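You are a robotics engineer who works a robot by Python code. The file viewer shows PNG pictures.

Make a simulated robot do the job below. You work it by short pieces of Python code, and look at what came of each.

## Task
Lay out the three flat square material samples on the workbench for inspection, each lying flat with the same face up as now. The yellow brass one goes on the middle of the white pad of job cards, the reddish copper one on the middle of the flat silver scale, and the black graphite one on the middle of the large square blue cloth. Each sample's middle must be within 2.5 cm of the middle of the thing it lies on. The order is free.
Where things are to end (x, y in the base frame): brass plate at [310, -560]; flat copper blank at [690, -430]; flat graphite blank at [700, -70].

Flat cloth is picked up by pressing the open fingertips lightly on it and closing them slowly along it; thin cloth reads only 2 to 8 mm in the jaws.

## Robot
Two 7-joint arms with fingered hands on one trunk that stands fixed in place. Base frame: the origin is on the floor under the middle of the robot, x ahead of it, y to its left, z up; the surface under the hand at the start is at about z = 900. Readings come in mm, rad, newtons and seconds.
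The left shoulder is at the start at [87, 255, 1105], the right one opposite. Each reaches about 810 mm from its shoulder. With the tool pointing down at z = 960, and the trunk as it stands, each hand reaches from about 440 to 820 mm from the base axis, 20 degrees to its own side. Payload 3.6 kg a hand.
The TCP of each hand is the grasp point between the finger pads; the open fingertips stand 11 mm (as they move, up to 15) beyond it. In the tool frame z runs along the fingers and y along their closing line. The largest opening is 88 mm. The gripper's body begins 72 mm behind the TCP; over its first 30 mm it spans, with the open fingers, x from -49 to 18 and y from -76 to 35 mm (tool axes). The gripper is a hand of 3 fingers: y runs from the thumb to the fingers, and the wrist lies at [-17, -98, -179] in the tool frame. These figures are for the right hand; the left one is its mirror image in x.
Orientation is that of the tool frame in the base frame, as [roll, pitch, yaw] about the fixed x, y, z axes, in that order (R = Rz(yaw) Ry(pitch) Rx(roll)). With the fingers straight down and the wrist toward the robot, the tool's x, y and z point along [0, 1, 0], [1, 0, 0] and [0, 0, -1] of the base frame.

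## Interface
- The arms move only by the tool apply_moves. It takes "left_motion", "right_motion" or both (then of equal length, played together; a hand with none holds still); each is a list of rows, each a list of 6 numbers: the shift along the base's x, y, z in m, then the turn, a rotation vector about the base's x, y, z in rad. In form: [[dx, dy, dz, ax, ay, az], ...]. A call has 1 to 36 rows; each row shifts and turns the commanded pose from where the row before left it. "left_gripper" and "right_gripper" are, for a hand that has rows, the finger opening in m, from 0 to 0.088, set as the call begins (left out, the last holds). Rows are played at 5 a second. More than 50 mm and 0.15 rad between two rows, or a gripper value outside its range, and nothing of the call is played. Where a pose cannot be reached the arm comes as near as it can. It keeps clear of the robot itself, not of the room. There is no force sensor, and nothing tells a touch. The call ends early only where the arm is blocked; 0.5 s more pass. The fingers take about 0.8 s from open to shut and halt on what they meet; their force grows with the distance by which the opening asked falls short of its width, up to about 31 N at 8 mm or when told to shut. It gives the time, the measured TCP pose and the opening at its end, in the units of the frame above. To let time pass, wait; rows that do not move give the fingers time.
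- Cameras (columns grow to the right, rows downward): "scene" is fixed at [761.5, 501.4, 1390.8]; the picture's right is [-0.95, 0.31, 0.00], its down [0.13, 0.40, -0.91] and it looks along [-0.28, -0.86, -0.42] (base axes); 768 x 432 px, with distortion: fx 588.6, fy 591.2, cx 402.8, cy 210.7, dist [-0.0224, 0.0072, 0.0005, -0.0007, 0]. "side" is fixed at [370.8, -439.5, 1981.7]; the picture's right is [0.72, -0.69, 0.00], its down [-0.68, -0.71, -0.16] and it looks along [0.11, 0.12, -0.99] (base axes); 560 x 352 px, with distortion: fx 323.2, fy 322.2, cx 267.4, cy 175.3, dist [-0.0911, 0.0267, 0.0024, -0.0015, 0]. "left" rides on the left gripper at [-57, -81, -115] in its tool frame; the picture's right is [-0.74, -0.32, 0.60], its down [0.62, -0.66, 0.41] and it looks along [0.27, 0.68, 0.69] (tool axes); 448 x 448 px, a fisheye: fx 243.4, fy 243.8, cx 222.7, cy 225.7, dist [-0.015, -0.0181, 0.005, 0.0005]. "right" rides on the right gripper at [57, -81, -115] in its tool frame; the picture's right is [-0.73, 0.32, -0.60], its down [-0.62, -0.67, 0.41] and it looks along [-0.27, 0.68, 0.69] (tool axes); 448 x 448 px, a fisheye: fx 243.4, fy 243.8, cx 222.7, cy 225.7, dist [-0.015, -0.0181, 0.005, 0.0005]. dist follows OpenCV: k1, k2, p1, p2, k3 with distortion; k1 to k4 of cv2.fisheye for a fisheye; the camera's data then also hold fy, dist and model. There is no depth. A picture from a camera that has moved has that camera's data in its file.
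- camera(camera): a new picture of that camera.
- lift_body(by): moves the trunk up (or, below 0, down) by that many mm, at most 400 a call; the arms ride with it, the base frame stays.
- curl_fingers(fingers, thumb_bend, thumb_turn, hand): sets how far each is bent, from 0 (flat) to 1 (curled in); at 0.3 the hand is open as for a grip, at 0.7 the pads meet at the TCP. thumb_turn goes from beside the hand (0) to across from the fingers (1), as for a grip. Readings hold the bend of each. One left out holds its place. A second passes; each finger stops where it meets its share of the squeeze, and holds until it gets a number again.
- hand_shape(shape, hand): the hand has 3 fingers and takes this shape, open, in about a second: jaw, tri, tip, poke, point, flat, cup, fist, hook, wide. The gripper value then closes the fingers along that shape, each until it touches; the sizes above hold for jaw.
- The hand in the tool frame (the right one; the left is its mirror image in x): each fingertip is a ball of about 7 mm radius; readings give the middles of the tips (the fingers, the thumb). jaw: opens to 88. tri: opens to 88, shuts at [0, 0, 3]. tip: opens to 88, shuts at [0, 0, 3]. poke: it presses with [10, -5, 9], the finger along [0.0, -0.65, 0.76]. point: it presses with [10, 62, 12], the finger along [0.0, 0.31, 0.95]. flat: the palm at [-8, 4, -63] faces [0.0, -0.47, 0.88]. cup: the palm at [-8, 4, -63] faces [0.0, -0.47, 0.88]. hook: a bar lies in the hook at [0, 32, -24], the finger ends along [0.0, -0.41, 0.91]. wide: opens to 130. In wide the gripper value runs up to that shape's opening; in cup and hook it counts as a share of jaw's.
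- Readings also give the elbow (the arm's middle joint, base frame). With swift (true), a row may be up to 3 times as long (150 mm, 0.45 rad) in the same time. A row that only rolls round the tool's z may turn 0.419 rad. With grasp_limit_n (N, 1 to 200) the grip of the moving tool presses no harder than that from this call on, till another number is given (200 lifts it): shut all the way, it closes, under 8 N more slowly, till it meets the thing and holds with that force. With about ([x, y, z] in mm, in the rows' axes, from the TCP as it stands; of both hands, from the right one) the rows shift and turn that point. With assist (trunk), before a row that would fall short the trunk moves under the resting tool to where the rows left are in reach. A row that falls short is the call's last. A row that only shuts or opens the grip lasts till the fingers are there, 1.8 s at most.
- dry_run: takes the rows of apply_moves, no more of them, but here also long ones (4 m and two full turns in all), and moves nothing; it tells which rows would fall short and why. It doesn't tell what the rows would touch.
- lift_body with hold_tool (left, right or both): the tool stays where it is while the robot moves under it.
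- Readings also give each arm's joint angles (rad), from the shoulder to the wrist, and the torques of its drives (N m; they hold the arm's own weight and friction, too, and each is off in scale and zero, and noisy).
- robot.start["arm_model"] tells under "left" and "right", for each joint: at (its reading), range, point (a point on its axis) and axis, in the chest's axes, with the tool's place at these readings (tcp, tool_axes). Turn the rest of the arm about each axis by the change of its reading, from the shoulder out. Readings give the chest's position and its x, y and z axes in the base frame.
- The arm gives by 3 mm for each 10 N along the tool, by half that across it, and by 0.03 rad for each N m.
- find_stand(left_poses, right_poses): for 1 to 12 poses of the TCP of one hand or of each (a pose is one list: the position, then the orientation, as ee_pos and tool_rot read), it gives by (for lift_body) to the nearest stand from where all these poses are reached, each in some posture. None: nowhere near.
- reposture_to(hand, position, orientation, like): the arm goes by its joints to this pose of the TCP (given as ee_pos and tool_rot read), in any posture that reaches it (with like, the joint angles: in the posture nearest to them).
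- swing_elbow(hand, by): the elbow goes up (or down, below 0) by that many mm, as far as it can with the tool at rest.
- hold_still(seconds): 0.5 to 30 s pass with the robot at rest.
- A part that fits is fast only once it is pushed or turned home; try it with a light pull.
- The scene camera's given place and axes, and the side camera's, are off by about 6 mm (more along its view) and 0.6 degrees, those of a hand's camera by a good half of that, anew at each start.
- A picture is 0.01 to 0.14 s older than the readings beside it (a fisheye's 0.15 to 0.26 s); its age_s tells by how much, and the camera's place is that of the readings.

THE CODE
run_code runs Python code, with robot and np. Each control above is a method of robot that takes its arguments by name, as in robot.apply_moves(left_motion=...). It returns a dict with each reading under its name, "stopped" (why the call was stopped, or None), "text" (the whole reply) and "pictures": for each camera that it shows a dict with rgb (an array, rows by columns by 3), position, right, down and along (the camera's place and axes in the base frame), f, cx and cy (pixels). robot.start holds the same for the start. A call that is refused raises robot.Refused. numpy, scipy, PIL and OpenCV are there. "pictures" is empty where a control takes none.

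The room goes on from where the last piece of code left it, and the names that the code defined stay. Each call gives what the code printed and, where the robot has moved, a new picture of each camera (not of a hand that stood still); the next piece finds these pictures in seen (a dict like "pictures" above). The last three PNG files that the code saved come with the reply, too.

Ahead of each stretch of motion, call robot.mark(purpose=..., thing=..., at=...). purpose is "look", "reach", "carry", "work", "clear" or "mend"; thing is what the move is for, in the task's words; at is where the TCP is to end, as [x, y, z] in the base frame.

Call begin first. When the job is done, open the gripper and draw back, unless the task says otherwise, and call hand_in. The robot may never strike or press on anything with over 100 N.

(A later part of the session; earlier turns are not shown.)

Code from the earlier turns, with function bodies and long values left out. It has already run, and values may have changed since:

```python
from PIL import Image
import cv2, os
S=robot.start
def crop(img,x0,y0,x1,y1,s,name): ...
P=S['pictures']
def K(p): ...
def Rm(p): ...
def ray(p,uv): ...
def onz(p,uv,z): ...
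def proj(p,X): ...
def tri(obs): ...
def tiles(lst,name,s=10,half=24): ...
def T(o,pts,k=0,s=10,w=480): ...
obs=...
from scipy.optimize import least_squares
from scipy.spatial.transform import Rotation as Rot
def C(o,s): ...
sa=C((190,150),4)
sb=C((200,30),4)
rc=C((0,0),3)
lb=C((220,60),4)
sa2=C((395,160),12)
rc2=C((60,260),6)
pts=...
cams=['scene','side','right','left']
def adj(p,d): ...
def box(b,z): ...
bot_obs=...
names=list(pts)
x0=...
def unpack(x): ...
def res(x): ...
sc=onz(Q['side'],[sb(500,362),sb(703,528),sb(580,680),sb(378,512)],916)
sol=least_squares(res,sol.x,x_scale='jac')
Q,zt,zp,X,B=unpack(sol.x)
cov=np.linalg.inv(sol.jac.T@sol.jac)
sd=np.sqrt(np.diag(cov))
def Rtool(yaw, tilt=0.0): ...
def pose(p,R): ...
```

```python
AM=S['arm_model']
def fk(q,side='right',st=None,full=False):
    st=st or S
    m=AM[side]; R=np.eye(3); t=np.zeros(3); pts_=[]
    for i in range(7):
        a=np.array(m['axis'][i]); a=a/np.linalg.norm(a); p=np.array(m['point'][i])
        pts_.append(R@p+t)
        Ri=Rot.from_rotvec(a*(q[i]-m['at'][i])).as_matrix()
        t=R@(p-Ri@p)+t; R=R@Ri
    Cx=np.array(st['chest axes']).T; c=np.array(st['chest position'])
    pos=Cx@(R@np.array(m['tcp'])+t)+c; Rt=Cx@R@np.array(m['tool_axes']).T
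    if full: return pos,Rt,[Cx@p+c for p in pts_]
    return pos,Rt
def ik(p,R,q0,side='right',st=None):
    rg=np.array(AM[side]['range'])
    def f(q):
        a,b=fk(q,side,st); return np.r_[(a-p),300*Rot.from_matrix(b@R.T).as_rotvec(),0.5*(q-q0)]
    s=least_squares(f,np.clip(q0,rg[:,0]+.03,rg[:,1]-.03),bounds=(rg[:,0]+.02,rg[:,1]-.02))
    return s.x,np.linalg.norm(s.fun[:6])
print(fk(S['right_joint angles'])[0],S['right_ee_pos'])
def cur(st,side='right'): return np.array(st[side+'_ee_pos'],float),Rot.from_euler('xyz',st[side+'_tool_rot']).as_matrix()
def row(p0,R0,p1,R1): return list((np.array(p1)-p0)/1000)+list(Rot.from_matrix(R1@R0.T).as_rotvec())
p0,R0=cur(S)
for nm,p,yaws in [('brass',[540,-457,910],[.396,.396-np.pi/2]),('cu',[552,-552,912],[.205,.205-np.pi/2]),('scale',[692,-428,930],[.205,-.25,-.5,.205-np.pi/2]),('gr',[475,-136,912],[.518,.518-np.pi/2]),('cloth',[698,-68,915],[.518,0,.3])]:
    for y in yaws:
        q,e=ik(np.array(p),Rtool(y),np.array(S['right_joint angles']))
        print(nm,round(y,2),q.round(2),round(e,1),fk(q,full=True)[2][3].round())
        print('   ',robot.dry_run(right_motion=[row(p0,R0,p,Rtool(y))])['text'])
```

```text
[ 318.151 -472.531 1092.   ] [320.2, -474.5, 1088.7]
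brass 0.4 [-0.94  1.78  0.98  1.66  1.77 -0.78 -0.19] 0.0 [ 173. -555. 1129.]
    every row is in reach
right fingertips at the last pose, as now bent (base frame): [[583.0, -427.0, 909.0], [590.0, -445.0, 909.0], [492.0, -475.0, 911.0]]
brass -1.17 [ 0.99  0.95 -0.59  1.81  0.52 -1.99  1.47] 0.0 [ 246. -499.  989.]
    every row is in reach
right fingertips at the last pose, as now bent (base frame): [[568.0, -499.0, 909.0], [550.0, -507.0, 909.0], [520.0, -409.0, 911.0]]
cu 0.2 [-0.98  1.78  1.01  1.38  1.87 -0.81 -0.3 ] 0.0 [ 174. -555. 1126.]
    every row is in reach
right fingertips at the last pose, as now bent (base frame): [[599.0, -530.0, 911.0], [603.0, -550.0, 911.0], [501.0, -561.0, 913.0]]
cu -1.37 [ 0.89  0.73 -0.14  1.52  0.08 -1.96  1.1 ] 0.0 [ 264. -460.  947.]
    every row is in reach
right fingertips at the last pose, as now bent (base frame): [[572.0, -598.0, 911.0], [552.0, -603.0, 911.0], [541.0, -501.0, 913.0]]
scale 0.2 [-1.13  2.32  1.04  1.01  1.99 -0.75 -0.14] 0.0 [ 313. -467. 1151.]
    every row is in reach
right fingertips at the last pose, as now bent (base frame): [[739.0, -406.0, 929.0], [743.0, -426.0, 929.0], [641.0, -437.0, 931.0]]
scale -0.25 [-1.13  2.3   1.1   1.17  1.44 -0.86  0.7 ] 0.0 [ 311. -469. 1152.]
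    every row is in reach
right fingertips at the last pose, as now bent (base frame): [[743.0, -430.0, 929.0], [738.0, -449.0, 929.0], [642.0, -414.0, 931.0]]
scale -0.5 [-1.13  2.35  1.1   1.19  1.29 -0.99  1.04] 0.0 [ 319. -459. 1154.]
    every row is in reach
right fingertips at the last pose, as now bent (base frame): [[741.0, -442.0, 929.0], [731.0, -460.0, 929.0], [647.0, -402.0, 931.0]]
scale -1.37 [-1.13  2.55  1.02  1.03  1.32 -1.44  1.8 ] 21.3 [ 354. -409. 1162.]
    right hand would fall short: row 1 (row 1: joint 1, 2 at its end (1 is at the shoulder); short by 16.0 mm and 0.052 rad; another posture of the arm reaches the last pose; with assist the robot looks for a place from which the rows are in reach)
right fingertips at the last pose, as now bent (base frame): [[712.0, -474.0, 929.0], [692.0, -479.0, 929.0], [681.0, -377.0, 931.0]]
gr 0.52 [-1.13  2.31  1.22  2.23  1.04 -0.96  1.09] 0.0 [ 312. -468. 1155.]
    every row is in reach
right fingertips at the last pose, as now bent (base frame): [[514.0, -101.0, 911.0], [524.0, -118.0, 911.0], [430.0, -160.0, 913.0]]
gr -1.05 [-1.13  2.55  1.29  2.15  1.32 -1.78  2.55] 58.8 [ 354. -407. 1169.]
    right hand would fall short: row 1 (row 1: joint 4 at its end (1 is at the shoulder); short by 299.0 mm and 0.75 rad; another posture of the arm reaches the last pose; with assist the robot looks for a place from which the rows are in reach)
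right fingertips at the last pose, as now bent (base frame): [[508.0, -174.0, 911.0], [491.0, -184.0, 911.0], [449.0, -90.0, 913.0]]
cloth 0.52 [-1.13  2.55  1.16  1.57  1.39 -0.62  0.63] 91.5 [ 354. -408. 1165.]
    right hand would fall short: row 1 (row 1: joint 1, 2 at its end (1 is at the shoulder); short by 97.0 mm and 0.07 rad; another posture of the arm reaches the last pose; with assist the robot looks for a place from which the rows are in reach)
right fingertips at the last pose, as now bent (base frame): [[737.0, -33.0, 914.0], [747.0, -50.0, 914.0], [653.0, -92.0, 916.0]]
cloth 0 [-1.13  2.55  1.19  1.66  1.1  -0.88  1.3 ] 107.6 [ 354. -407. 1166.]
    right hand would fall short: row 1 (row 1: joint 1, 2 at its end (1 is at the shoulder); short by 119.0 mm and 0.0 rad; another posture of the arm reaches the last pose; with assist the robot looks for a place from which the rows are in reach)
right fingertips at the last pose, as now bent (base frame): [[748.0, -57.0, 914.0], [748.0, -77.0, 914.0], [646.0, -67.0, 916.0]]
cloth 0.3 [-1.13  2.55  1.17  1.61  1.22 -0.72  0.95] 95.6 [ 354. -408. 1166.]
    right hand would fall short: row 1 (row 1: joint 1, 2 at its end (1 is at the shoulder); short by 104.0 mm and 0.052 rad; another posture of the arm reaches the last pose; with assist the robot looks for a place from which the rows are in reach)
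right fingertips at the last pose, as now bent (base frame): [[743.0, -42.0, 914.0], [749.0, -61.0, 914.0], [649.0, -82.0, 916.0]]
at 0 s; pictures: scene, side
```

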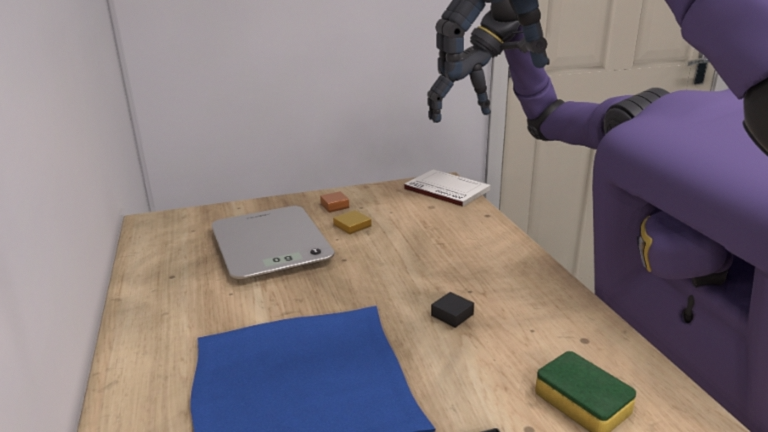

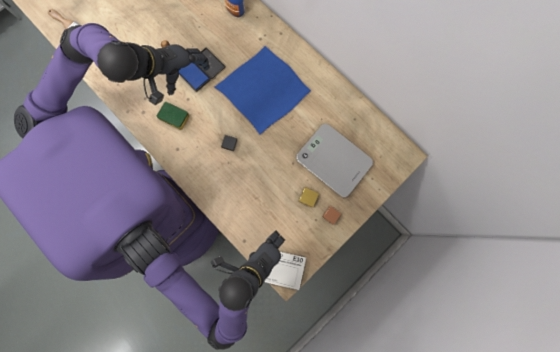

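```python
def chain(st,side,wps):
    p,R=cur(st,side); rows=[]
    for w,y in wps:
        R1=Rtool(*y) if isinstance(y,tuple) else Rtool(y); rows.append(row(p,R,w,R1)); p,R=np.array(w,float),R1
    return robot.dry_run(**{side+'_motion':rows})['text']
print(chain(S,'right',[([540,-457,975],.397),([540,-457,915],.397),([540,-457,980],.397),([310,-557,980],.397),([310,-557,926],.397),([310,-557,985],.397),([552,-552,975],.203),([552,-552,915],.203),([552,-552,985],.203),([692,-428,985],.1),([692,-428,932],.1),([692,-428,1000],.1),([520,-450,1060],0)]))
for y0,y1 in [(.517-np.pi/2,-.5),(.517-np.pi/2,-1.05),(.517,0),(.517,-.3),(.517,.517)]:
    print(y0,y1,chain(S,'left',[([475,-136,980],y0),([475,-136,915],y0),([475,-136,980],y0),([698,-68,980],y1),([698,-68,918],y1),([698,-68,1000],y1)]))
print(proj(P['right'],[p0+R0@np.array([0,0,z]) for z in (0,30,60,100,150)]))
print('wall',onz(Q['side'],[[410,237],[300,343]],0),'table front',onz(Q['side'],[sb(0,720),sb(345,1085)],898))
```

```text
every row is in reach
right fingertips at the last pose, as now bent (base frame): [[570.0, -439.0, 1059.0], [570.0, -459.0, 1059.0], [468.0, -449.0, 1061.0]]
-1.0537963267948967 -0.5 every row is in reach
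left fingertips at the last pose, as now bent (base frame): [[736.0, -99.0, 997.0], [746.0, -82.0, 997.0], [651.0, -42.0, 999.0]]
-1.0537963267948967 -1.05 left hand would fall short: row 4, 5, 6 (row 4: the arm is stretched; short by 25.0 mm and 0.0 rad; the last pose is in reach with the trunk moved by -150.0 mm; with assist the robot looks for a place from which the rows are in reach)
left fingertips at the last pose, as now bent (base frame): [[713.0, -115.0, 997.0], [730.0, -105.0, 997.0], [671.0, -22.0, 999.0]]
0.517 0 every row is in reach
left fingertips at the last pose, as now bent (base frame): [[747.0, -76.0, 997.0], [747.0, -56.0, 997.0], [645.0, -66.0, 999.0]]
0.517 -0.3 every row is in reach
left fingertips at the last pose, as now bent (base frame): [[742.0, -91.0, 997.0], [748.0, -72.0, 997.0], [647.0, -51.0, 999.0]]
0.517 0.517 left hand would fall short: row 4, 5, 6 (row 4: joint 2 at its end (1 is at the shoulder); short by 59.0 mm and 0.0 rad; no clear posture reaches the last pose from here; it does with the tool turned by [-0.14, -0.506, 0.0] rad about the base axes; with assist the robot looks for a place from which the rows are in reach)
left fingertips at the last pose, as now bent (base frame): [[745.0, -50.0, 997.0], [736.0, -32.0, 997.0], [652.0, -91.0, 999.0]]
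[[219.917 275.527]
 [195.034 286.266]
 [176.247 294.093]
 [157.662 301.592]
 [141.164 308.042]]
wall [[  961.618 -1082.772     0.   ]
 [   44.135 -1049.331     0.   ]] table front [[ 246.809 -234.286  898.   ]
 [ 250.227 -646.492  898.   ]]
at 0 s; pictures: scene, side
```

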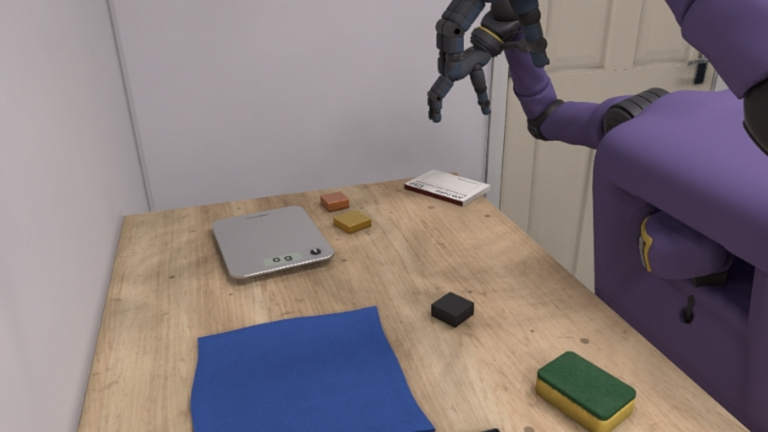

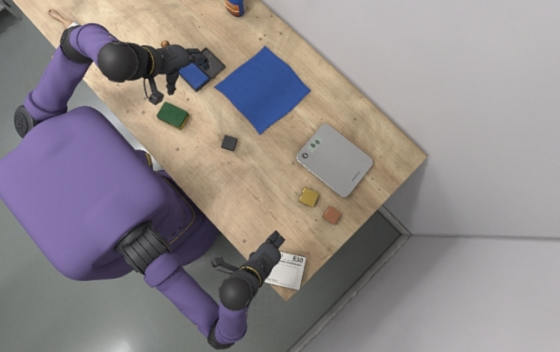

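```python
from scipy.spatial.transform import Slerp
CMD={s:cur(S,s) for s in ('left','right')}
def rounded(W,r):
    W=[np.array(w,float) for w in W]; out=[W[0]]
    for i in range(1,len(W)-1):
        a,b,c=W[i-1],W[i],W[i+1]; la,lc=np.linalg.norm(b-a),np.linalg.norm(c-b)
        ra=min(r,la*(.7 if i==1 else .5)); rc_=min(r,lc*(.7 if i==len(W)-2 else .5))
        A=b+(a-b)/la*ra; Cc=b+(c-b)/lc*rc_
        for t in np.linspace(0,1,20): out.append((1-t)**2*A+2*t*(1-t)*b+t*t*Cc)
    out.append(W[-1]); out=np.array(out)
    s=np.r_[0,np.cumsum(np.linalg.norm(np.diff(out,axis=0),axis=1))]
    return out,s
def plan(side,W,R1=None,v=38,acc=12,r=60,rot=(0,1),n=None):
    p,R=CMD[side]; R1=R if R1 is None else R1
    pts_,s=rounded([p]+list(W),r); L=s[-1]
    tt=np.linspace(0,L,400)[1:-1]; vv=np.minimum(v,np.minimum(np.sqrt(2*acc*tt),np.sqrt(2*acc*.7*(L-tt))))
    tc=np.r_[0,np.cumsum(L/399/vv)]; sc_=np.r_[0,tt]; sc_[-1]=L
    N=n or int(np.ceil(tc[-1])); rv=Rot.from_matrix(R1@R.T).as_rotvec()
    while True:
        ss=np.interp(np.linspace(0,tc[-1],N+1),tc,sc_)
        Pp=np.array([np.interp(ss,s,pts_[:,k]) for k in range(3)]).T
        u=np.clip((ss/L-rot[0])/(rot[1]-rot[0]),0,1)
        if np.max(np.diff(u))*np.linalg.norm(rv)<.13: break
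        N+=1
    return [list(map(float,np.r_[(Pp[i+1]-Pp[i])/1000,rv*(u[i+1]-u[i])])) for i in range(N)]
LOG=[]
def play(side,rows,grip=None,**kw):
    a={side+'_motion':rows}
    if grip is not None: a[side+'_gripper']=grip
    o=robot.apply_moves(**a,**kw)
    p,R=CMD[side]
    for r_ in rows: p=p+np.array(r_[:3])*1000; R=Rot.from_rotvec(r_[3:]).as_matrix()@R
    CMD[side]=(p,R); LOG.append(o)
    pm,Rm_=cur(o,side)
    print('t',o['t'],'rows',len(rows),'stopped',o['stopped'],'cmd',p.round(1),'meas',pm,'roterr',Rot.from_matrix(Rm_@R.T).as_rotvec().round(3),'open',o[side+'_opening'])
    print('  tips',o[side+'_fingertips'],'q',o[side+'_joint angles'],'tau',o[side+'_joint torques'],'elbow',o[side+'_elbow'],'chest',o['chest position'])
    return o
rows=plan('right',[[540,-456.5,1010],[540,-456.5,955]],Rtool(.397),rot=(0,.85))
print(len(rows),robot.dry_run(right_motion=rows)['text'])
robot.mark(purpose='reach',thing='brass plate',at=[540,-456.5,915])
o=play('right',rows,.074)
print(o['text'])
```

```text
11 every row is in reach
right fingertips at the last pose, as now bent (base frame): [[583.0, -426.0, 954.0], [590.0, -445.0, 954.0], [492.0, -475.0, 956.0]]
t 3.0 rows 11 stopped None cmd [ 540.  -456.5  955. ] meas [ 541.5 -456.3  956.7] roterr [-0.002 -0.001 -0.002] open 74.9
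  tips [[9.9, 44.7, 4.4], [-9.6, 44.4, 4.2], [-0.4, -45.6, 1.8]] q [-0.531, 1.822, 0.656, 1.676, 1.862, -0.843, -0.187] tau [5.35, 6.19, 6.01, -1.99, -0.17, 0.31, 0.12] elbow [168.9, -553.2, 1158.2] chest [73.1, -1.6, 1104.5]
t: 3.0
left_ee_pos: [475.4, -48.5, 1270.6]
left_tool_rot: [-3.14, -0.002, 1.571]
left_opening: 87.8
left_shape: jaw
left_bend: [0.3, 0.3, 0.97]
left_fingertips: [[-10.0, 51.2, 3.4], [10.1, 51.0, 3.2], [-0.3, -50.7, 1.3]]
left_joint angles: [2.318, -0.089, -1.045, 1.169, 1.267, -2.021, 1.168]
left_joint torques: [11.52, 3.37, 3.31, -1.03, -0.4, 0.25, -0.02]
left_elbow: [339.8, 201.6, 1279.9]
right_ee_pos: [541.5, -456.3, 956.7]
right_tool_rot: [3.141, 0.002, 1.966]
right_opening: 74.9
right_shape: jaw
right_bend: [0.36, 0.36, 0.98]
right_fingertips: [[9.9, 44.7, 4.4], [-9.6, 44.4, 4.2], [-0.4, -45.6, 1.8]]
right_joint angles: [-0.531, 1.822, 0.656, 1.676, 1.862, -0.843, -0.187]
right_joint torques: [5.35, 6.19, 6.01, -1.99, -0.17, 0.31, 0.12]
right_elbow: [168.9, -553.2, 1158.2]
right joints allow a turn about the tool's z of: [3.316, -1.92]
trunk travel left (down, up): [-250.0, 507.0]
chest position: [73.1, -1.6, 1104.5]
chest axes: [[0.9835, 0.0003, -0.1811], [0.0, 1.0, 0.0016], [0.1811, -0.0016, 0.9835]]
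at 3 s; pictures: scene, right, side
```

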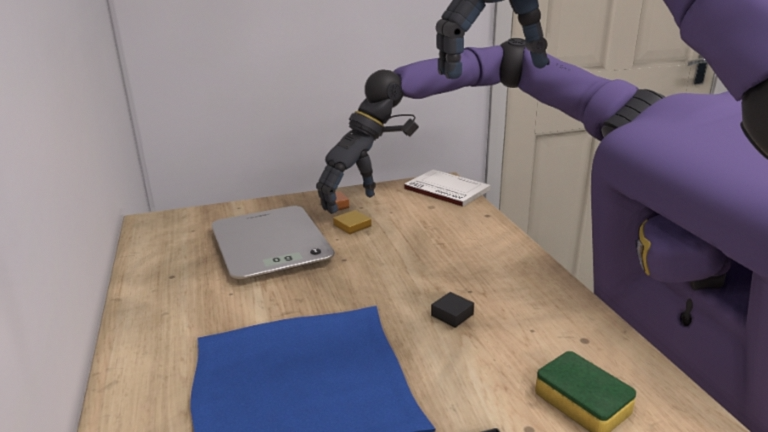

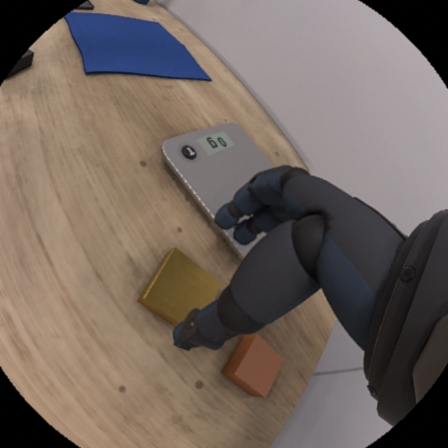

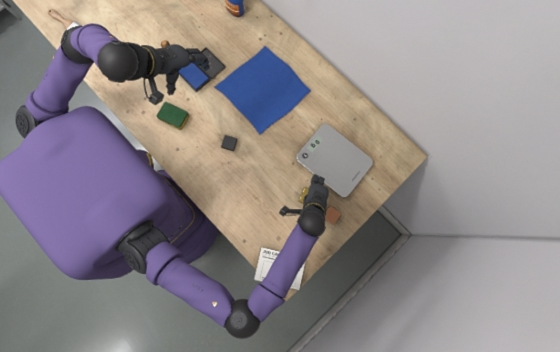

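```python
R1p=seen['right']; SC1=seen['scene']; st1=o
print({k:v for k,v in R1p.items() if k!='rgb'})
crop(R1p['rgb'],100,210,300,410,6,'a.png')
crop(R1p['rgb'],50,0,250,200,6,'b.png')
crop(SC1['rgb'],300,160,400,240,12,'c.png')
pm,Rm_=cur(o)
tips=[pm+Rm_@np.array(t) for t in o['right_fingertips']]
print(np.array(tips)); print('scene tips',(proj(Q['scene'],tips)-[300,160]+.5)*12)
print('right tips',(proj(R1p,tips)-[100,210]+.5)*6)
for n in ['B','H','I']: print(n,(proj(R1p,X[names.index(n)])-[100,210]+.5)*6)
for b in B[:2]: print((proj(R1p,np.vstack(box(b,zt)))-[100,210]+.5)*6)
```

```text
{'position': array([ 445.8, -434.3, 1071.9]), 'right': array([ 0.577, -0.553,  0.602]), 'down': array([-0.371, -0.833, -0.41 ]), 'along': array([ 0.728,  0.014, -0.685]), 'f': 243.4, 'cx': 222.7, 'cy': 225.7, 'fy': 243.8, 'dist': array([-0.015, -0.018,  0.005,  0.001]), 'model': 'fisheye', 'age_s': 0.18}
[[ 578.949 -429.961  952.307]
 [ 586.179 -448.073  952.546]
 [ 499.571 -474.228  954.874]]
scene tips [[402.908 566.751]
 [328.666 523.224]
 [842.627 367.748]]
right tips [[759.103  65.394]
 [871.913 163.955]
 [544.758 787.388]]
B [[ 588.834 1061.296]]
H [[471.    115.837]]
I [[ 119.285 1082.929]]
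[[436.1   222.447]
 [720.354 438.716]
 [588.286 755.683]
 [247.967 537.952]
 [390.297 258.404]
 [662.241 461.779]
 [531.242 760.757]
 [210.868 555.913]]
[[ 931.416  751.836]
 [1096.127  900.115]
 [ 992.683 1134.207]
 [ 800.958 1001.555]
 [ 850.915  762.179]
 [1014.623  904.934]
 [ 909.152 1124.778]
 [ 720.426  994.196]]
at 3 s; pictures: a.png, b.png, c.png
```

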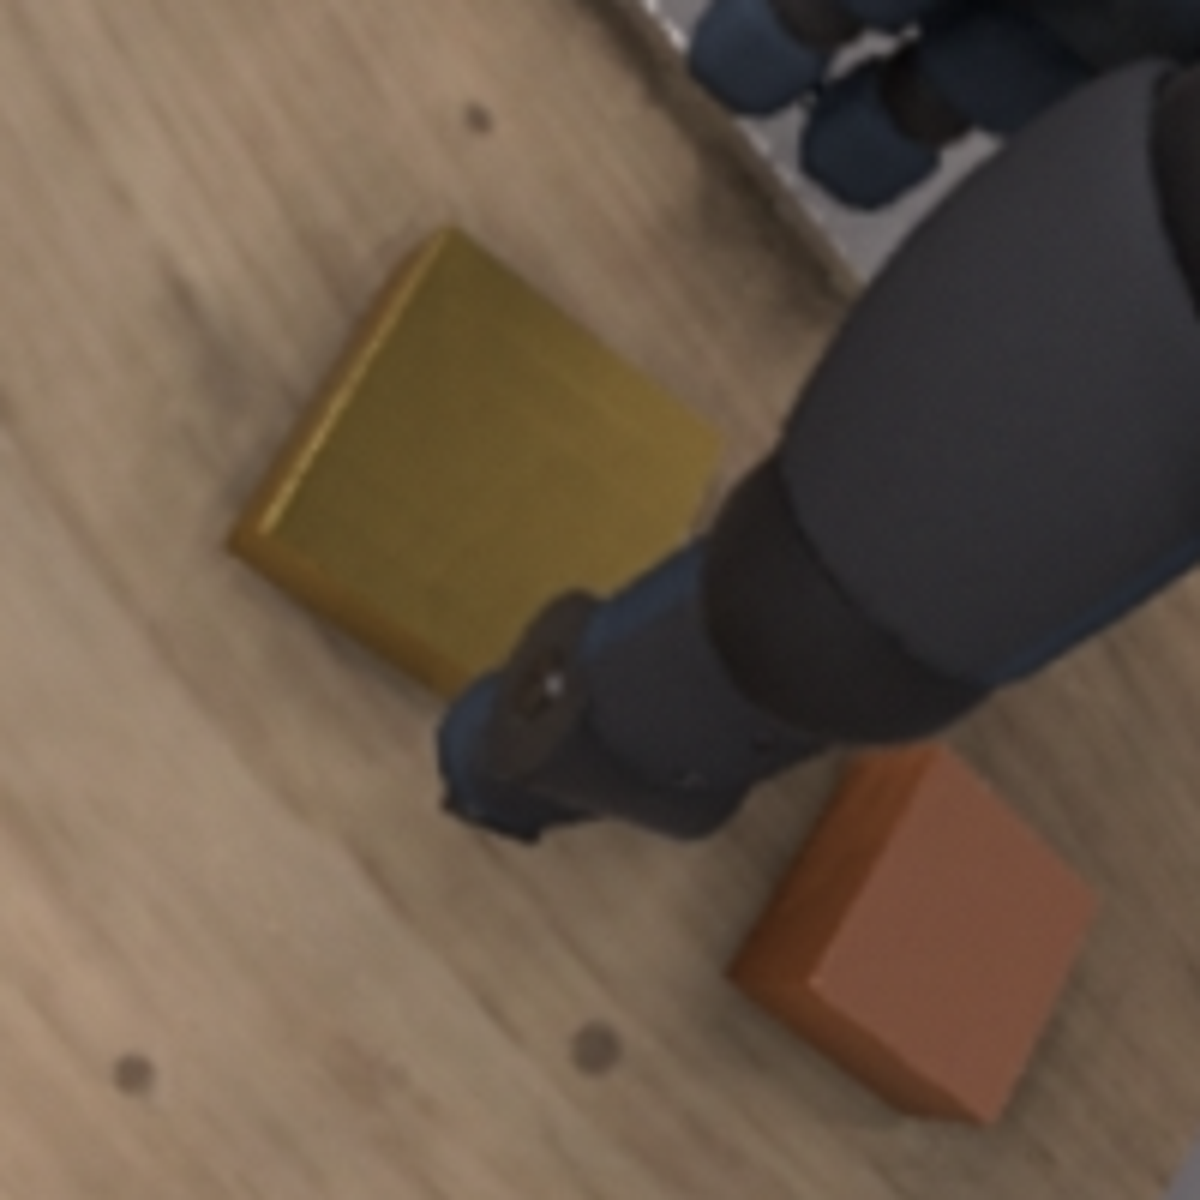

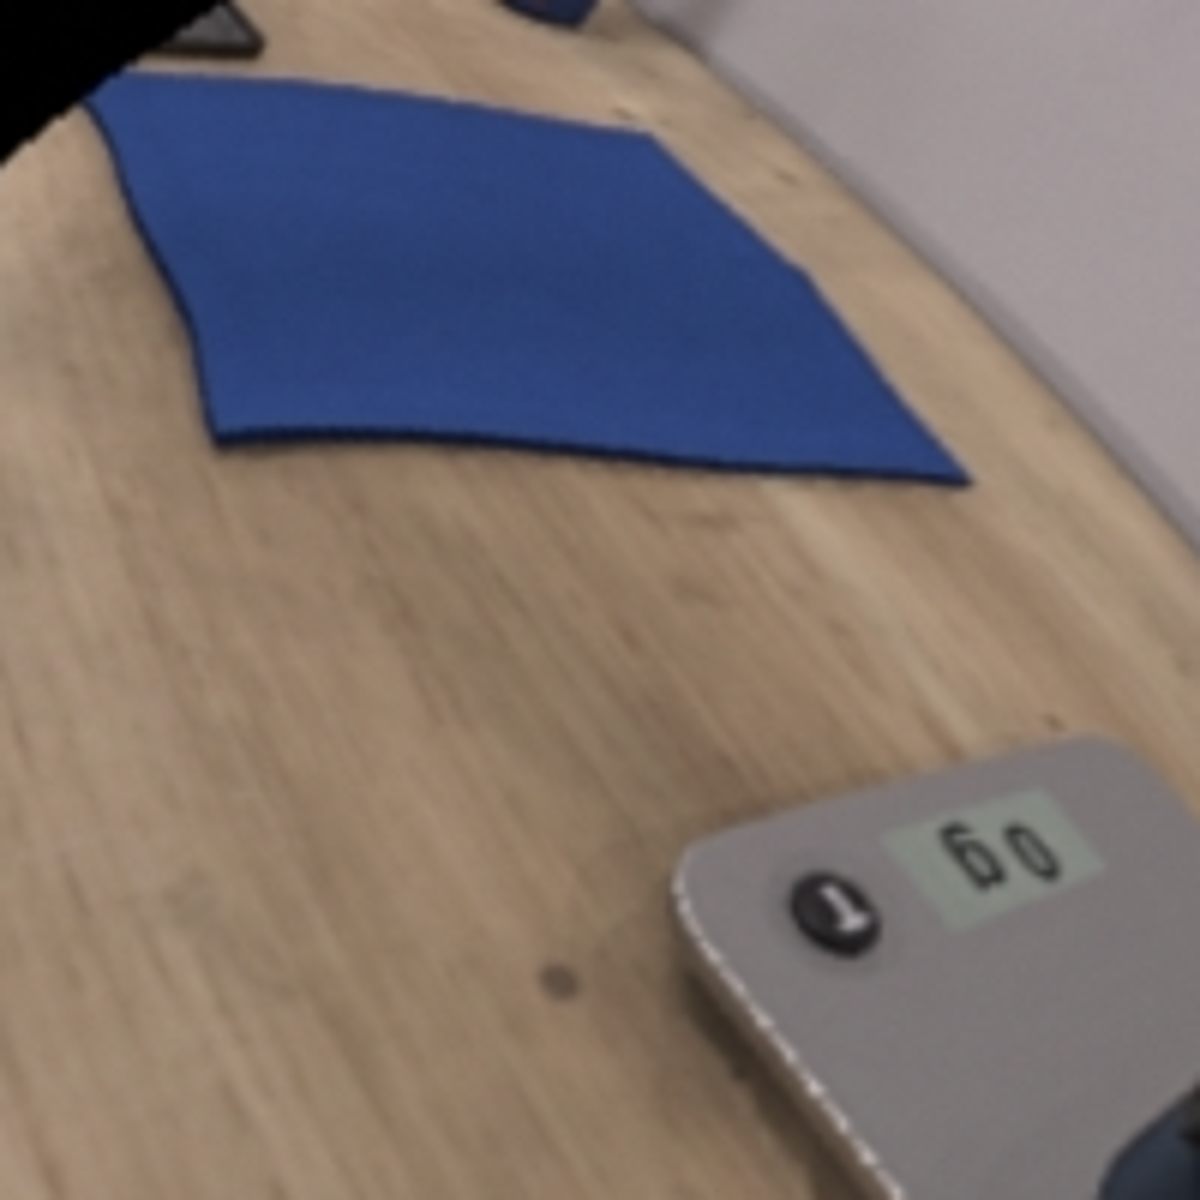

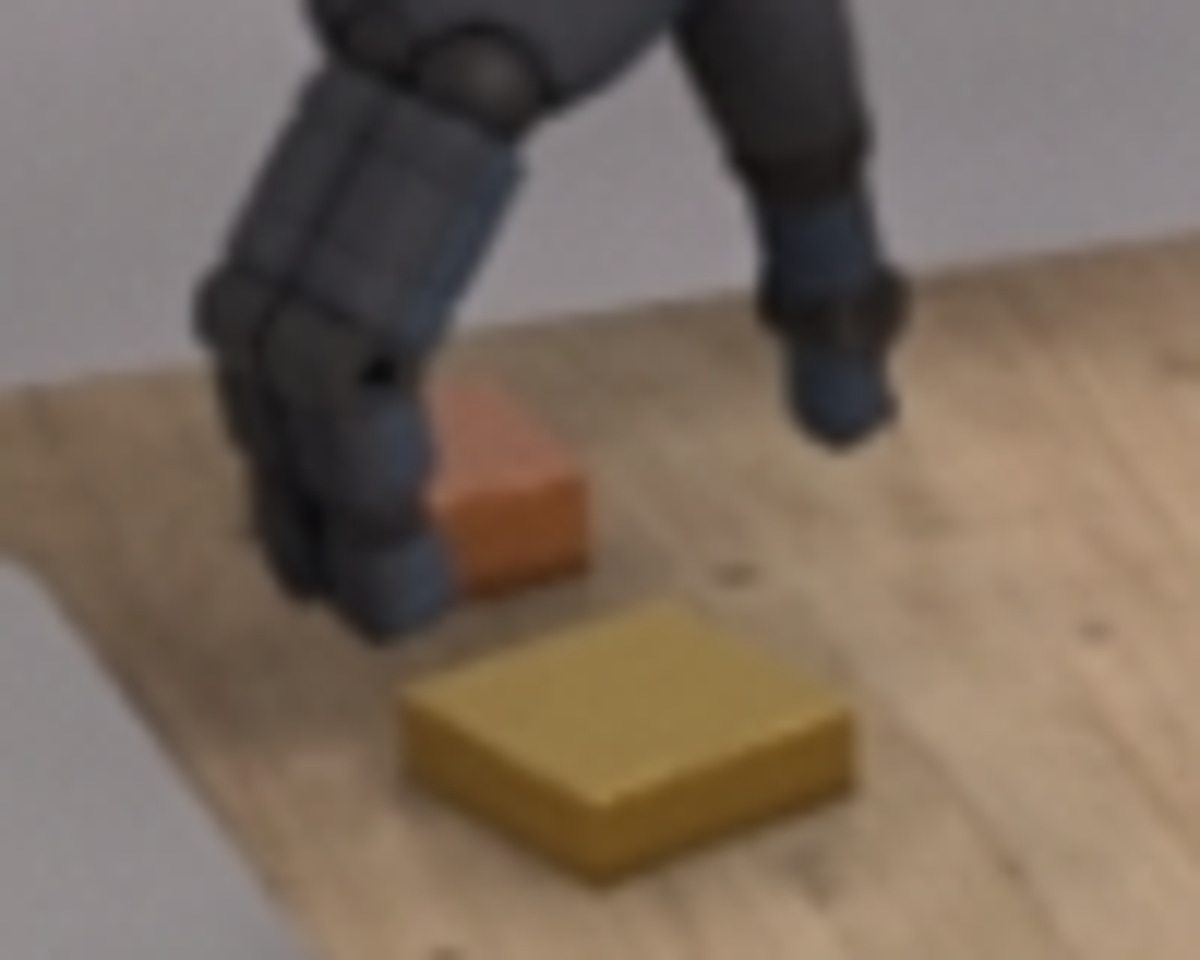

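```python
ra=C((100,210),6); rb=C((50,0),6); sc1=C((300,160),12)
P=dict(P); P['r1']=R1p
TOOLR={'right':cur(S,'right')[1],'left':cur(S,'left')[1],'r1':cur(st1)[1]}
MOUNT={'right':2,'r1':2,'left':3}
for n,uv in {'A':rb(560,982),'B':ra(596,1048),'H':ra(477,117),'I':ra(133,1074),'F':rb(1052,721),'c1':rb(216,434),'c2':rb(972,480),'c3':rb(652,133),'btn':rb(836,912),'disp0':rb(1033,852)}.items(): pts[n][1]['r1']=uv
obs['brass']['r1']=np.array([ra(448,222),ra(728,437),ra(258,535)]); bot_obs['brass']['r1']=np.array([ra(224,547)])
obs['copper']['r1']=np.array([ra(1104,900),ra(992,1126),ra(810,988)]); bot_obs['copper']['r1']=np.array([ra(724,975),ra(908,1114)])
known=[('scene',tips[0],sc1(392,582),.7),('scene',tips[2],sc1(840,392),.7),('r1',tips[0],ra(755,56),1.2),('r1',tips[1],ra(868,150),1.2)]
def camadj(c,x):
    if c in('scene','side'): i=cams.index(c); return adj(P[c],x[6*i:6*i+6])
    i=MOUNT[c]; d=x[6*i:6*i+6]; R=TOOLR[c]; return adj(P[c],np.r_[R@d[:3],R@d[3:]])
def unpack(x):
    Q={c:camadj(c,x) for c in P}
    X=x[26:26+3*len(names)].reshape(-1,3); B=x[26+3*len(names):].reshape(3,5)
    return Q,x[24],x[25],X,B
res0=res
def res2(x):
    Q=unpack(x)[0]
    return np.r_[res0(x),np.concatenate([(proj(Q[c],Y)[0]-uv)/s for c,Y,uv,s in known])]
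def fit(xi):
    global sol,Q,zt,zp,X,B
    sol=least_squares(res2,xi,x_scale='jac',loss='soft_l1')
    Q,zt,zp,X,B=unpack(sol.x); sd=np.sqrt(np.diag(np.linalg.inv(sol.jac.T@sol.jac)))
    print('rms',np.sqrt(np.mean(sol.fun**2)),'max',abs(sol.fun).max(),'zt',zt,sd[24],'zp',zp); print(sol.x[:24].reshape(4,6)); print(B)
    print('pad',X[-4:].mean(0),'cloth',X[9:13].mean(0),X[9:13,2],'btn,disp',X[13:15])
fit(sol.x); print(sol.fun[-8:])
```

```text
rms 0.6027884295552092 max 1.7791334426603258 zt 899.6387840962345 0.9450957479350172 zp 910.8735061783663
[[ 1.741 -5.728 -2.275  0.001 -0.004 -0.01 ]
 [-2.625 -0.653 -0.678  0.001  0.001 -0.002]
 [ 1.377 -3.042 -1.797 -0.004 -0.003  0.006]
 [-1.276  4.403  1.345 -0.     0.002  0.001]]
[[ 539.252 -457.708    0.386   50.46    14.493]
 [ 550.547 -552.792    0.172   43.443   18.36 ]
 [ 475.526 -137.356    0.513   43.017   18.351]]
pad [ 309.086 -555.924  910.874] cloth [698.338 -69.649 903.944] [904.223 904.184 906.657 900.711] btn,disp [[ 628.515 -348.783  918.554]
 [ 693.273 -344.044  917.859]]
[ 0.845  0.028 -0.195 -1.401  0.037  0.474 -0.283  0.803]
at 3 s; pictures: none, as the robot has not moved
```

```python
off=cur(o)[0]-CMD['right'][0]; print(off)
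tgt=np.array([539.3,-457.7,913.8])-off
rows=plan('right',[tgt],Rtool(.388,-.04),v=14,acc=7)
o=play('right',rows)
o=play('right',[[0]*6],0.0)
crop(o['pictures']['scene']['rgb'],300,160,400,240,10,'a.png')
```

```text
[1.5 0.2 1.7]
t 5.4 rows 6 stopped None cmd [ 537.8 -457.9  912.1] meas [ 537.7 -456.8  916.6] roterr [-0.003 -0.001  0.005] open 74.9
  tips [[9.9, 44.7, 4.4], [-9.6, 44.4, 4.2], [-0.4, -45.6, 1.8]] q [-0.59, 1.778, 0.614, 1.714, 1.815, -0.707, -0.192] tau [4.69, 6.36, 5.96, -1.91, -0.07, 0.39, 0.08] elbow [162.9, -555.6, 1145.1] chest [73.0, -1.7, 1104.5]
t 8.7 rows 1 stopped None cmd [ 537.8 -457.9  912.1] meas [ 537.8 -456.9  916.3] roterr [-0.004  0.001  0.005] open 0.0
  tips [[11.4, 1.7, 3.2], [-9.7, 2.2, 3.4], [0.1, -3.8, 2.4]] q [-0.592, 1.778, 0.614, 1.712, 1.815, -0.707, -0.194] tau [4.92, 6.46, 6.01, -1.68, -0.06, 0.4, 0.04] elbow [162.9, -555.6, 1145.1] chest [73.1, -1.7, 1104.5]
Traceback (most recent call last):
  File "code13", line 7, in <module>
    crop(o['pictures']['scene']['rgb'],300,160,400,240,10,'a.png')
         ~~~~~~~~~~~~~^^^^^^^^^
KeyError: 'scene'
at 9 s; pictures: scene, right, side
```

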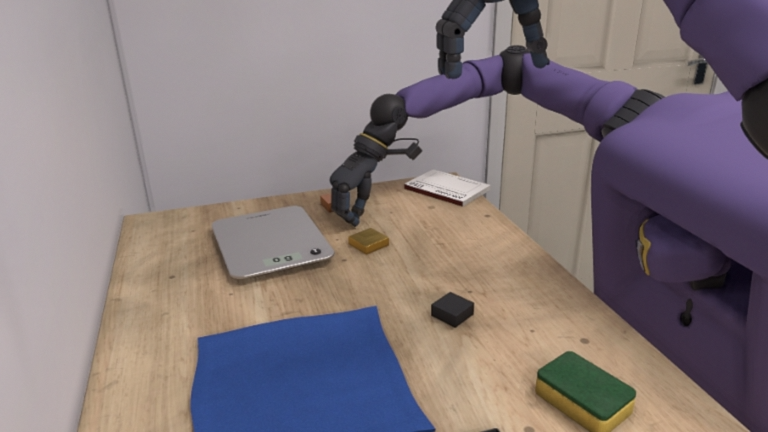

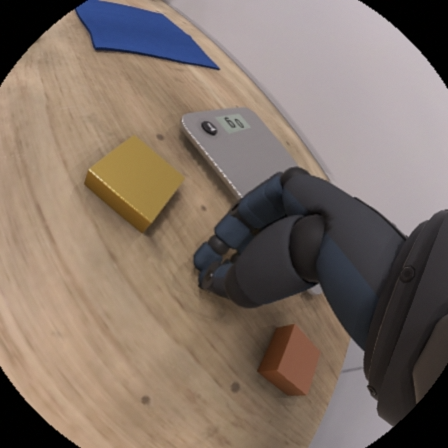

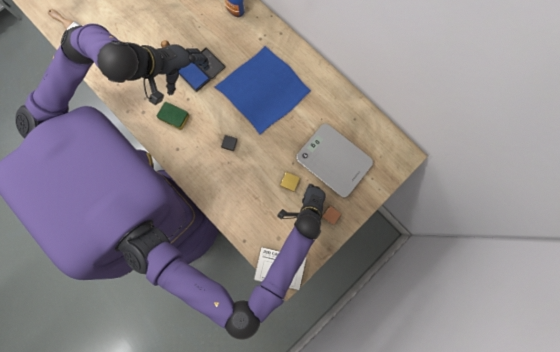

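```python
R2p=seen['right']; SC2=seen['scene']; SD2=seen['side']; st2=o
crop(R2p['rgb'],70,120,200,250,9,'a.png')
crop(SC2['rgb'],310,170,410,260,12,'b.png')
crop(R2p['rgb'],130,190,330,410,5,'c.png')
print(LOG[-2]['text']); print(LOG[-1]['text'])
```

```text
t: 5.4
left_ee_pos: [475.2, -48.5, 1270.6]
left_tool_rot: [-3.14, -0.002, 1.571]
left_opening: 87.8
left_shape: jaw
left_bend: [0.3, 0.3, 0.97]
left_fingertips: [[-10.0, 51.2, 3.4], [10.1, 51.0, 3.2], [-0.3, -50.7, 1.3]]
left_joint angles: [2.318, -0.089, -1.045, 1.169, 1.267, -2.021, 1.168]
left_joint torques: [11.51, 3.7, 3.57, -1.01, -0.38, 0.21, -0.05]
left_elbow: [339.8, 201.6, 1279.9]
right_ee_pos: [537.7, -456.8, 916.6]
right_tool_rot: [3.102, 0.003, 1.964]
right_opening: 74.9
right_shape: jaw
right_bend: [0.36, 0.36, 0.98]
right_fingertips: [[9.9, 44.7, 4.4], [-9.6, 44.4, 4.2], [-0.4, -45.6, 1.8]]
right_joint angles: [-0.59, 1.778, 0.614, 1.714, 1.815, -0.707, -0.192]
right_joint torques: [4.69, 6.36, 5.96, -1.91, -0.07, 0.39, 0.08]
right_elbow: [162.9, -555.6, 1145.1]
right joints allow a turn about the tool's z of: [3.316, -2.618]
trunk travel left (down, up): [-246.0, 512.0]
chest position: [73.0, -1.7, 1104.5]
chest axes: [[0.9835, 0.0003, -0.181], [0.0, 1.0, 0.0016], [0.181, -0.0016, 0.9835]]
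t: 8.7
left_ee_pos: [475.3, -48.5, 1270.6]
left_tool_rot: [-3.14, -0.002, 1.571]
left_opening: 87.8
left_shape: jaw
left_bend: [0.3, 0.3, 0.97]
left_fingertips: [[-10.0, 51.2, 3.4], [10.1, 51.0, 3.2], [-0.3, -50.7, 1.3]]
left_joint angles: [2.318, -0.089, -1.045, 1.169, 1.267, -2.021, 1.168]
left_joint torques: [11.7, 3.58, 3.48, -0.97, -0.44, 0.24, -0.03]
left_elbow: [339.8, 201.6, 1279.9]
right_ee_pos: [537.8, -456.9, 916.3]
right_tool_rot: [3.104, 0.003, 1.964]
right_opening: 0.0
right_shape: jaw
right_bend: [0.72, 0.7, 1.0]
right_fingertips: [[11.4, 1.7, 3.2], [-9.7, 2.2, 3.4], [0.1, -3.8, 2.4]]
right_joint angles: [-0.592, 1.778, 0.614, 1.712, 1.815, -0.707, -0.194]
right_joint torques: [4.92, 6.46, 6.01, -1.68, -0.06, 0.4, 0.04]
right_elbow: [162.9, -555.6, 1145.1]
right joints allow a turn about the tool's z of: [3.316, -2.618]
trunk travel left (down, up): [-246.0, 512.0]
chest position: [73.1, -1.7, 1104.5]
chest axes: [[0.9835, 0.0003, -0.1811], [0.0, 1.0, 0.0016], [0.1811, -0.0016, 0.9835]]
at 9 s; pictures: a.png, b.png, c.png
```

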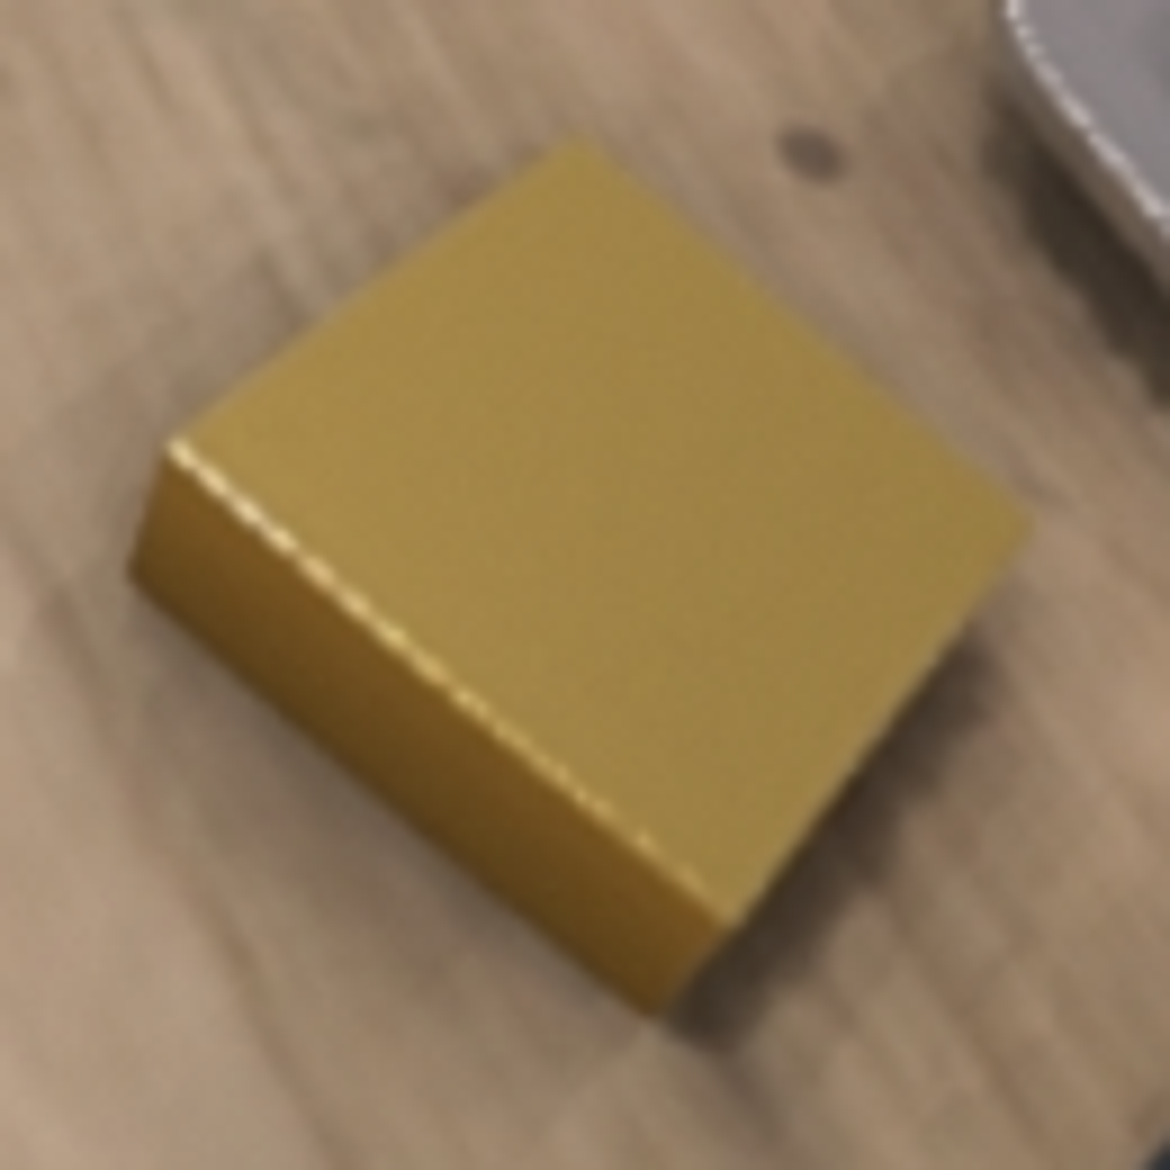

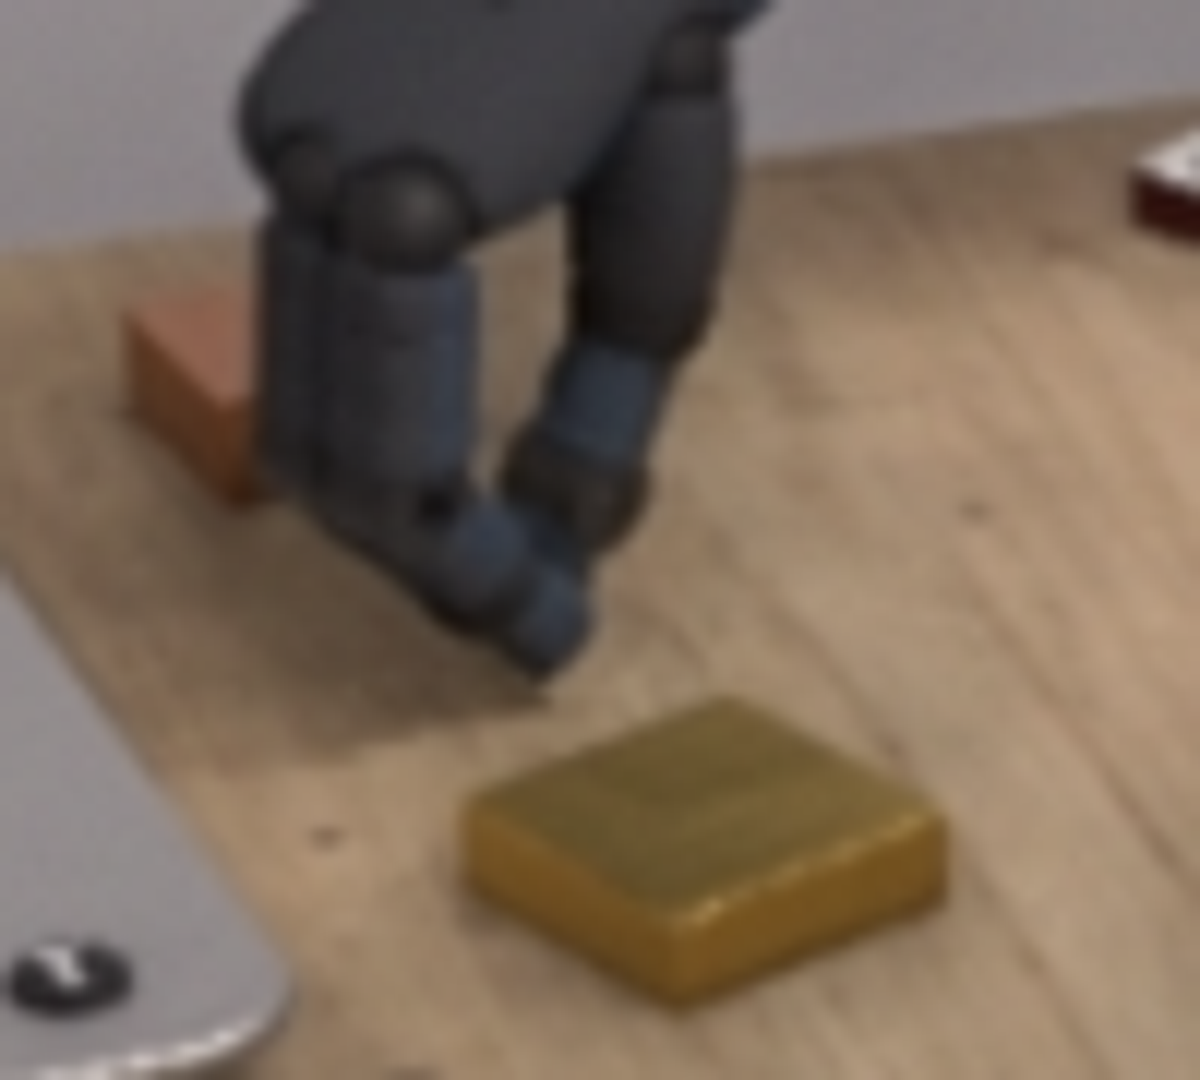

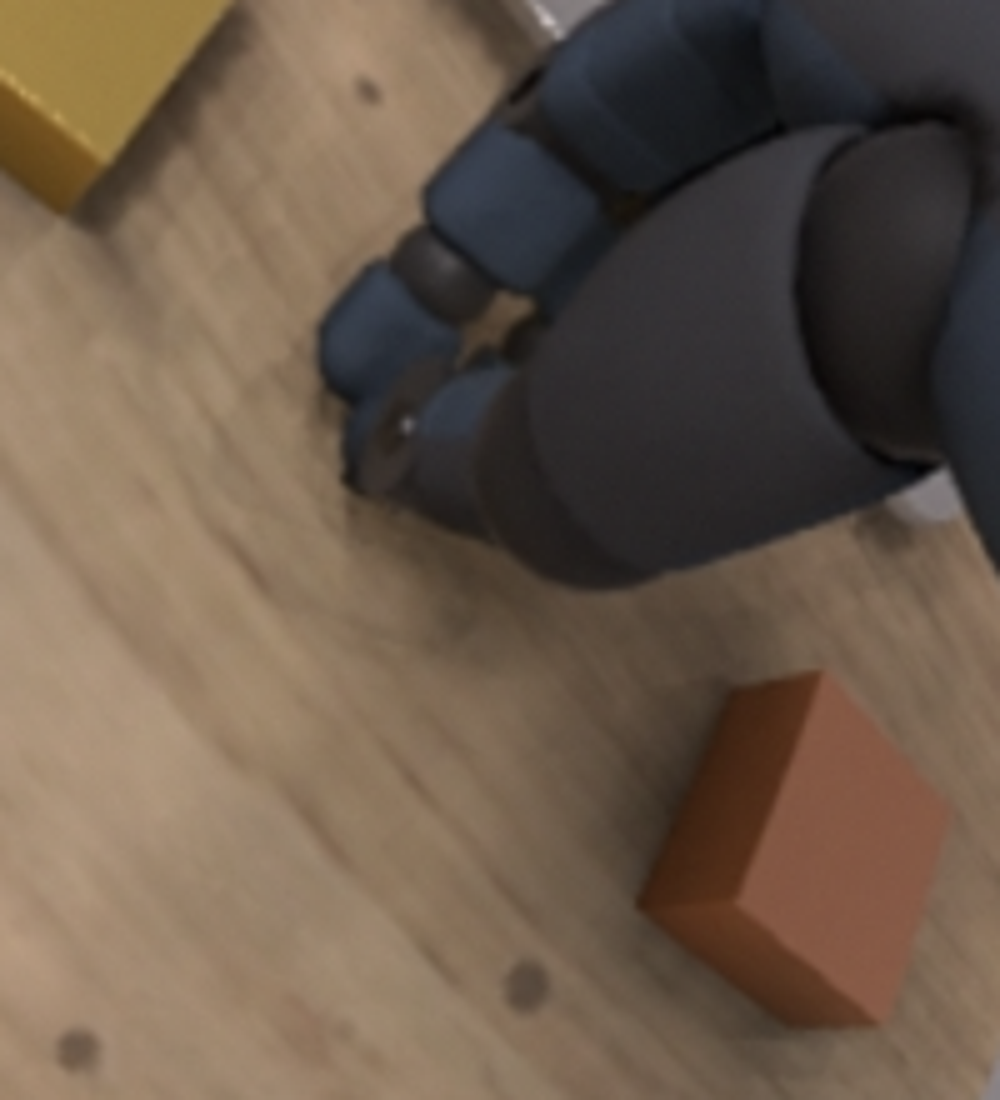

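```python
P['r2']=R2p; TOOLR['r2']=cur(st2)[1]; MOUNT['r2']=2
Q=unpack(sol.x)[0]
r2a=C((70,120),9); s2=C((310,170),12); r2c=C((130,190),5)
def fitbox(o_top,o_bot,b0,z,free=(0,1,2)):
    def f(v):
        b=np.array(b0,float); b[list(free)]=v; top,bot=box(b,z); r=[]
        for O,Y in ((o_top,top),(o_bot,bot)):
            for cam,uvs in O:
                pr=proj(cam,Y)
                for uv in uvs:
                    d=pr-uv; r+=list(d[np.argmin((d**2).sum(1))])
        return np.array(r)
    s=least_squares(f,np.array(b0,float)[list(free)],x_scale='jac'); b=np.array(b0,float); b[list(free)]=s.x
    return b,np.sqrt(np.mean(s.fun**2))
tp=[r2a(578,130),r2a(1038,520),r2a(730,925),r2a(168,440)]; bt=[r2a(126,575),r2a(654,1022)]
print(onz(Q['r2'],tp,914.2))
c=onz(Q['r2'],tp,914.2).mean(0)
print(fitbox([(Q['r2'],tp)],[(Q['r2'],bt)],[c[0],c[1],.39,50.5,14.5],zt,free=(0,1,2,3,4)))
tps=[s2(462,800),s2(728,694),s2(948,812),s2(684,925)]; bts=[s2(464,880),s2(682,1010),s2(946,890)]
print(fitbox([(Q['scene'],tps)],[(Q['scene'],bts)],[c[0],c[1],.39,50.5,14.5],zt,free=(0,1,2,3,4)))
B2,_=fitbox([(Q['r2'],tp),(Q['scene'],tps)],[(Q['r2'],bt),(Q['scene'],bts)],[c[0],c[1],.39,50.5,14.5],zt)
print(B2); d=B2[:2]-B[0][:2]; print('shift in tool x,y',TOOLR['r2'][:2,:2].T@d)
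for n,uv in {'A':r2a(812,155),'H':r2c(368,90),'B':r2c(527,986),'I':r2c(78,1050)}.items(): print(n,proj(Q['r2'],X[names.index(n)])[0]-uv)
def rect(cam,img,b,z,m=8,s=6):
    g=np.arange(-b[3]/2-m,b[3]/2+m,1/s); u,v=np.meshgrid(g,-g); c_,s_=np.cos(b[2]),np.sin(b[2])
    Y=np.c_[(b[0]+c_*u-s_*v).ravel(),(b[1]+s_*u+c_*v).ravel(),np.full(u.size,z)]
    uv=proj(cam,Y).astype(np.float32).reshape(*u.shape,2); return cv2.remap(img,uv[...,0],uv[...,1],cv2.INTER_CUBIC)[:390,:390]
ims=[rect(Q['right'],P['right']['rgb'],B[0],914.2),rect(Q['r1'],R1p['rgb'],B[0],914.2),rect(Q['r2'],R2p['rgb'],B2,914.2)]
ims2=[rect(Q['scene'],P['scene']['rgb'],B[0],914.2),rect(Q['scene'],SC1['rgb'],B[0],914.2),rect(Q['scene'],SC2['rgb'],B2,914.2)]
def enh(i):
    g=cv2.GaussianBlur(i.astype(float).mean(2),(0,0),3); m=np.median(g[100:290,100:290]); return np.clip(128+(g-m)*10,0,255).astype(np.uint8)
Image.fromarray(np.vstack([np.hstack(ims),np.hstack(ims2)])).save('a.png')
Image.fromarray(np.vstack([np.hstack([enh(i) for i in ims]),np.hstack([enh(i) for i in ims2])])).save('b.png')
```

```text
[[ 540.626 -344.594  914.2  ]
 [ 559.778 -390.256  914.2  ]
 [ 513.89  -409.545  914.2  ]
 [ 495.194 -363.798  914.2  ]]
(array([ 527.264, -377.29 ,    0.398,   49.401,   14.768]), np.float64(0.25566084293311436))
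(array([ 530.096, -378.735,    0.413,   49.839,   13.16 ]), np.float64(0.1681977185694256))
[ 528.227 -377.035    0.396   50.5     14.5  ]
shift in tool x,y [78.74  20.721]
A [ 3.734 -2.015]
H [ 3.317 -2.232]
B [ 3.732 -1.567]
I [ 3.37  -1.645]
at 9 s; pictures: a.png, b.png
```

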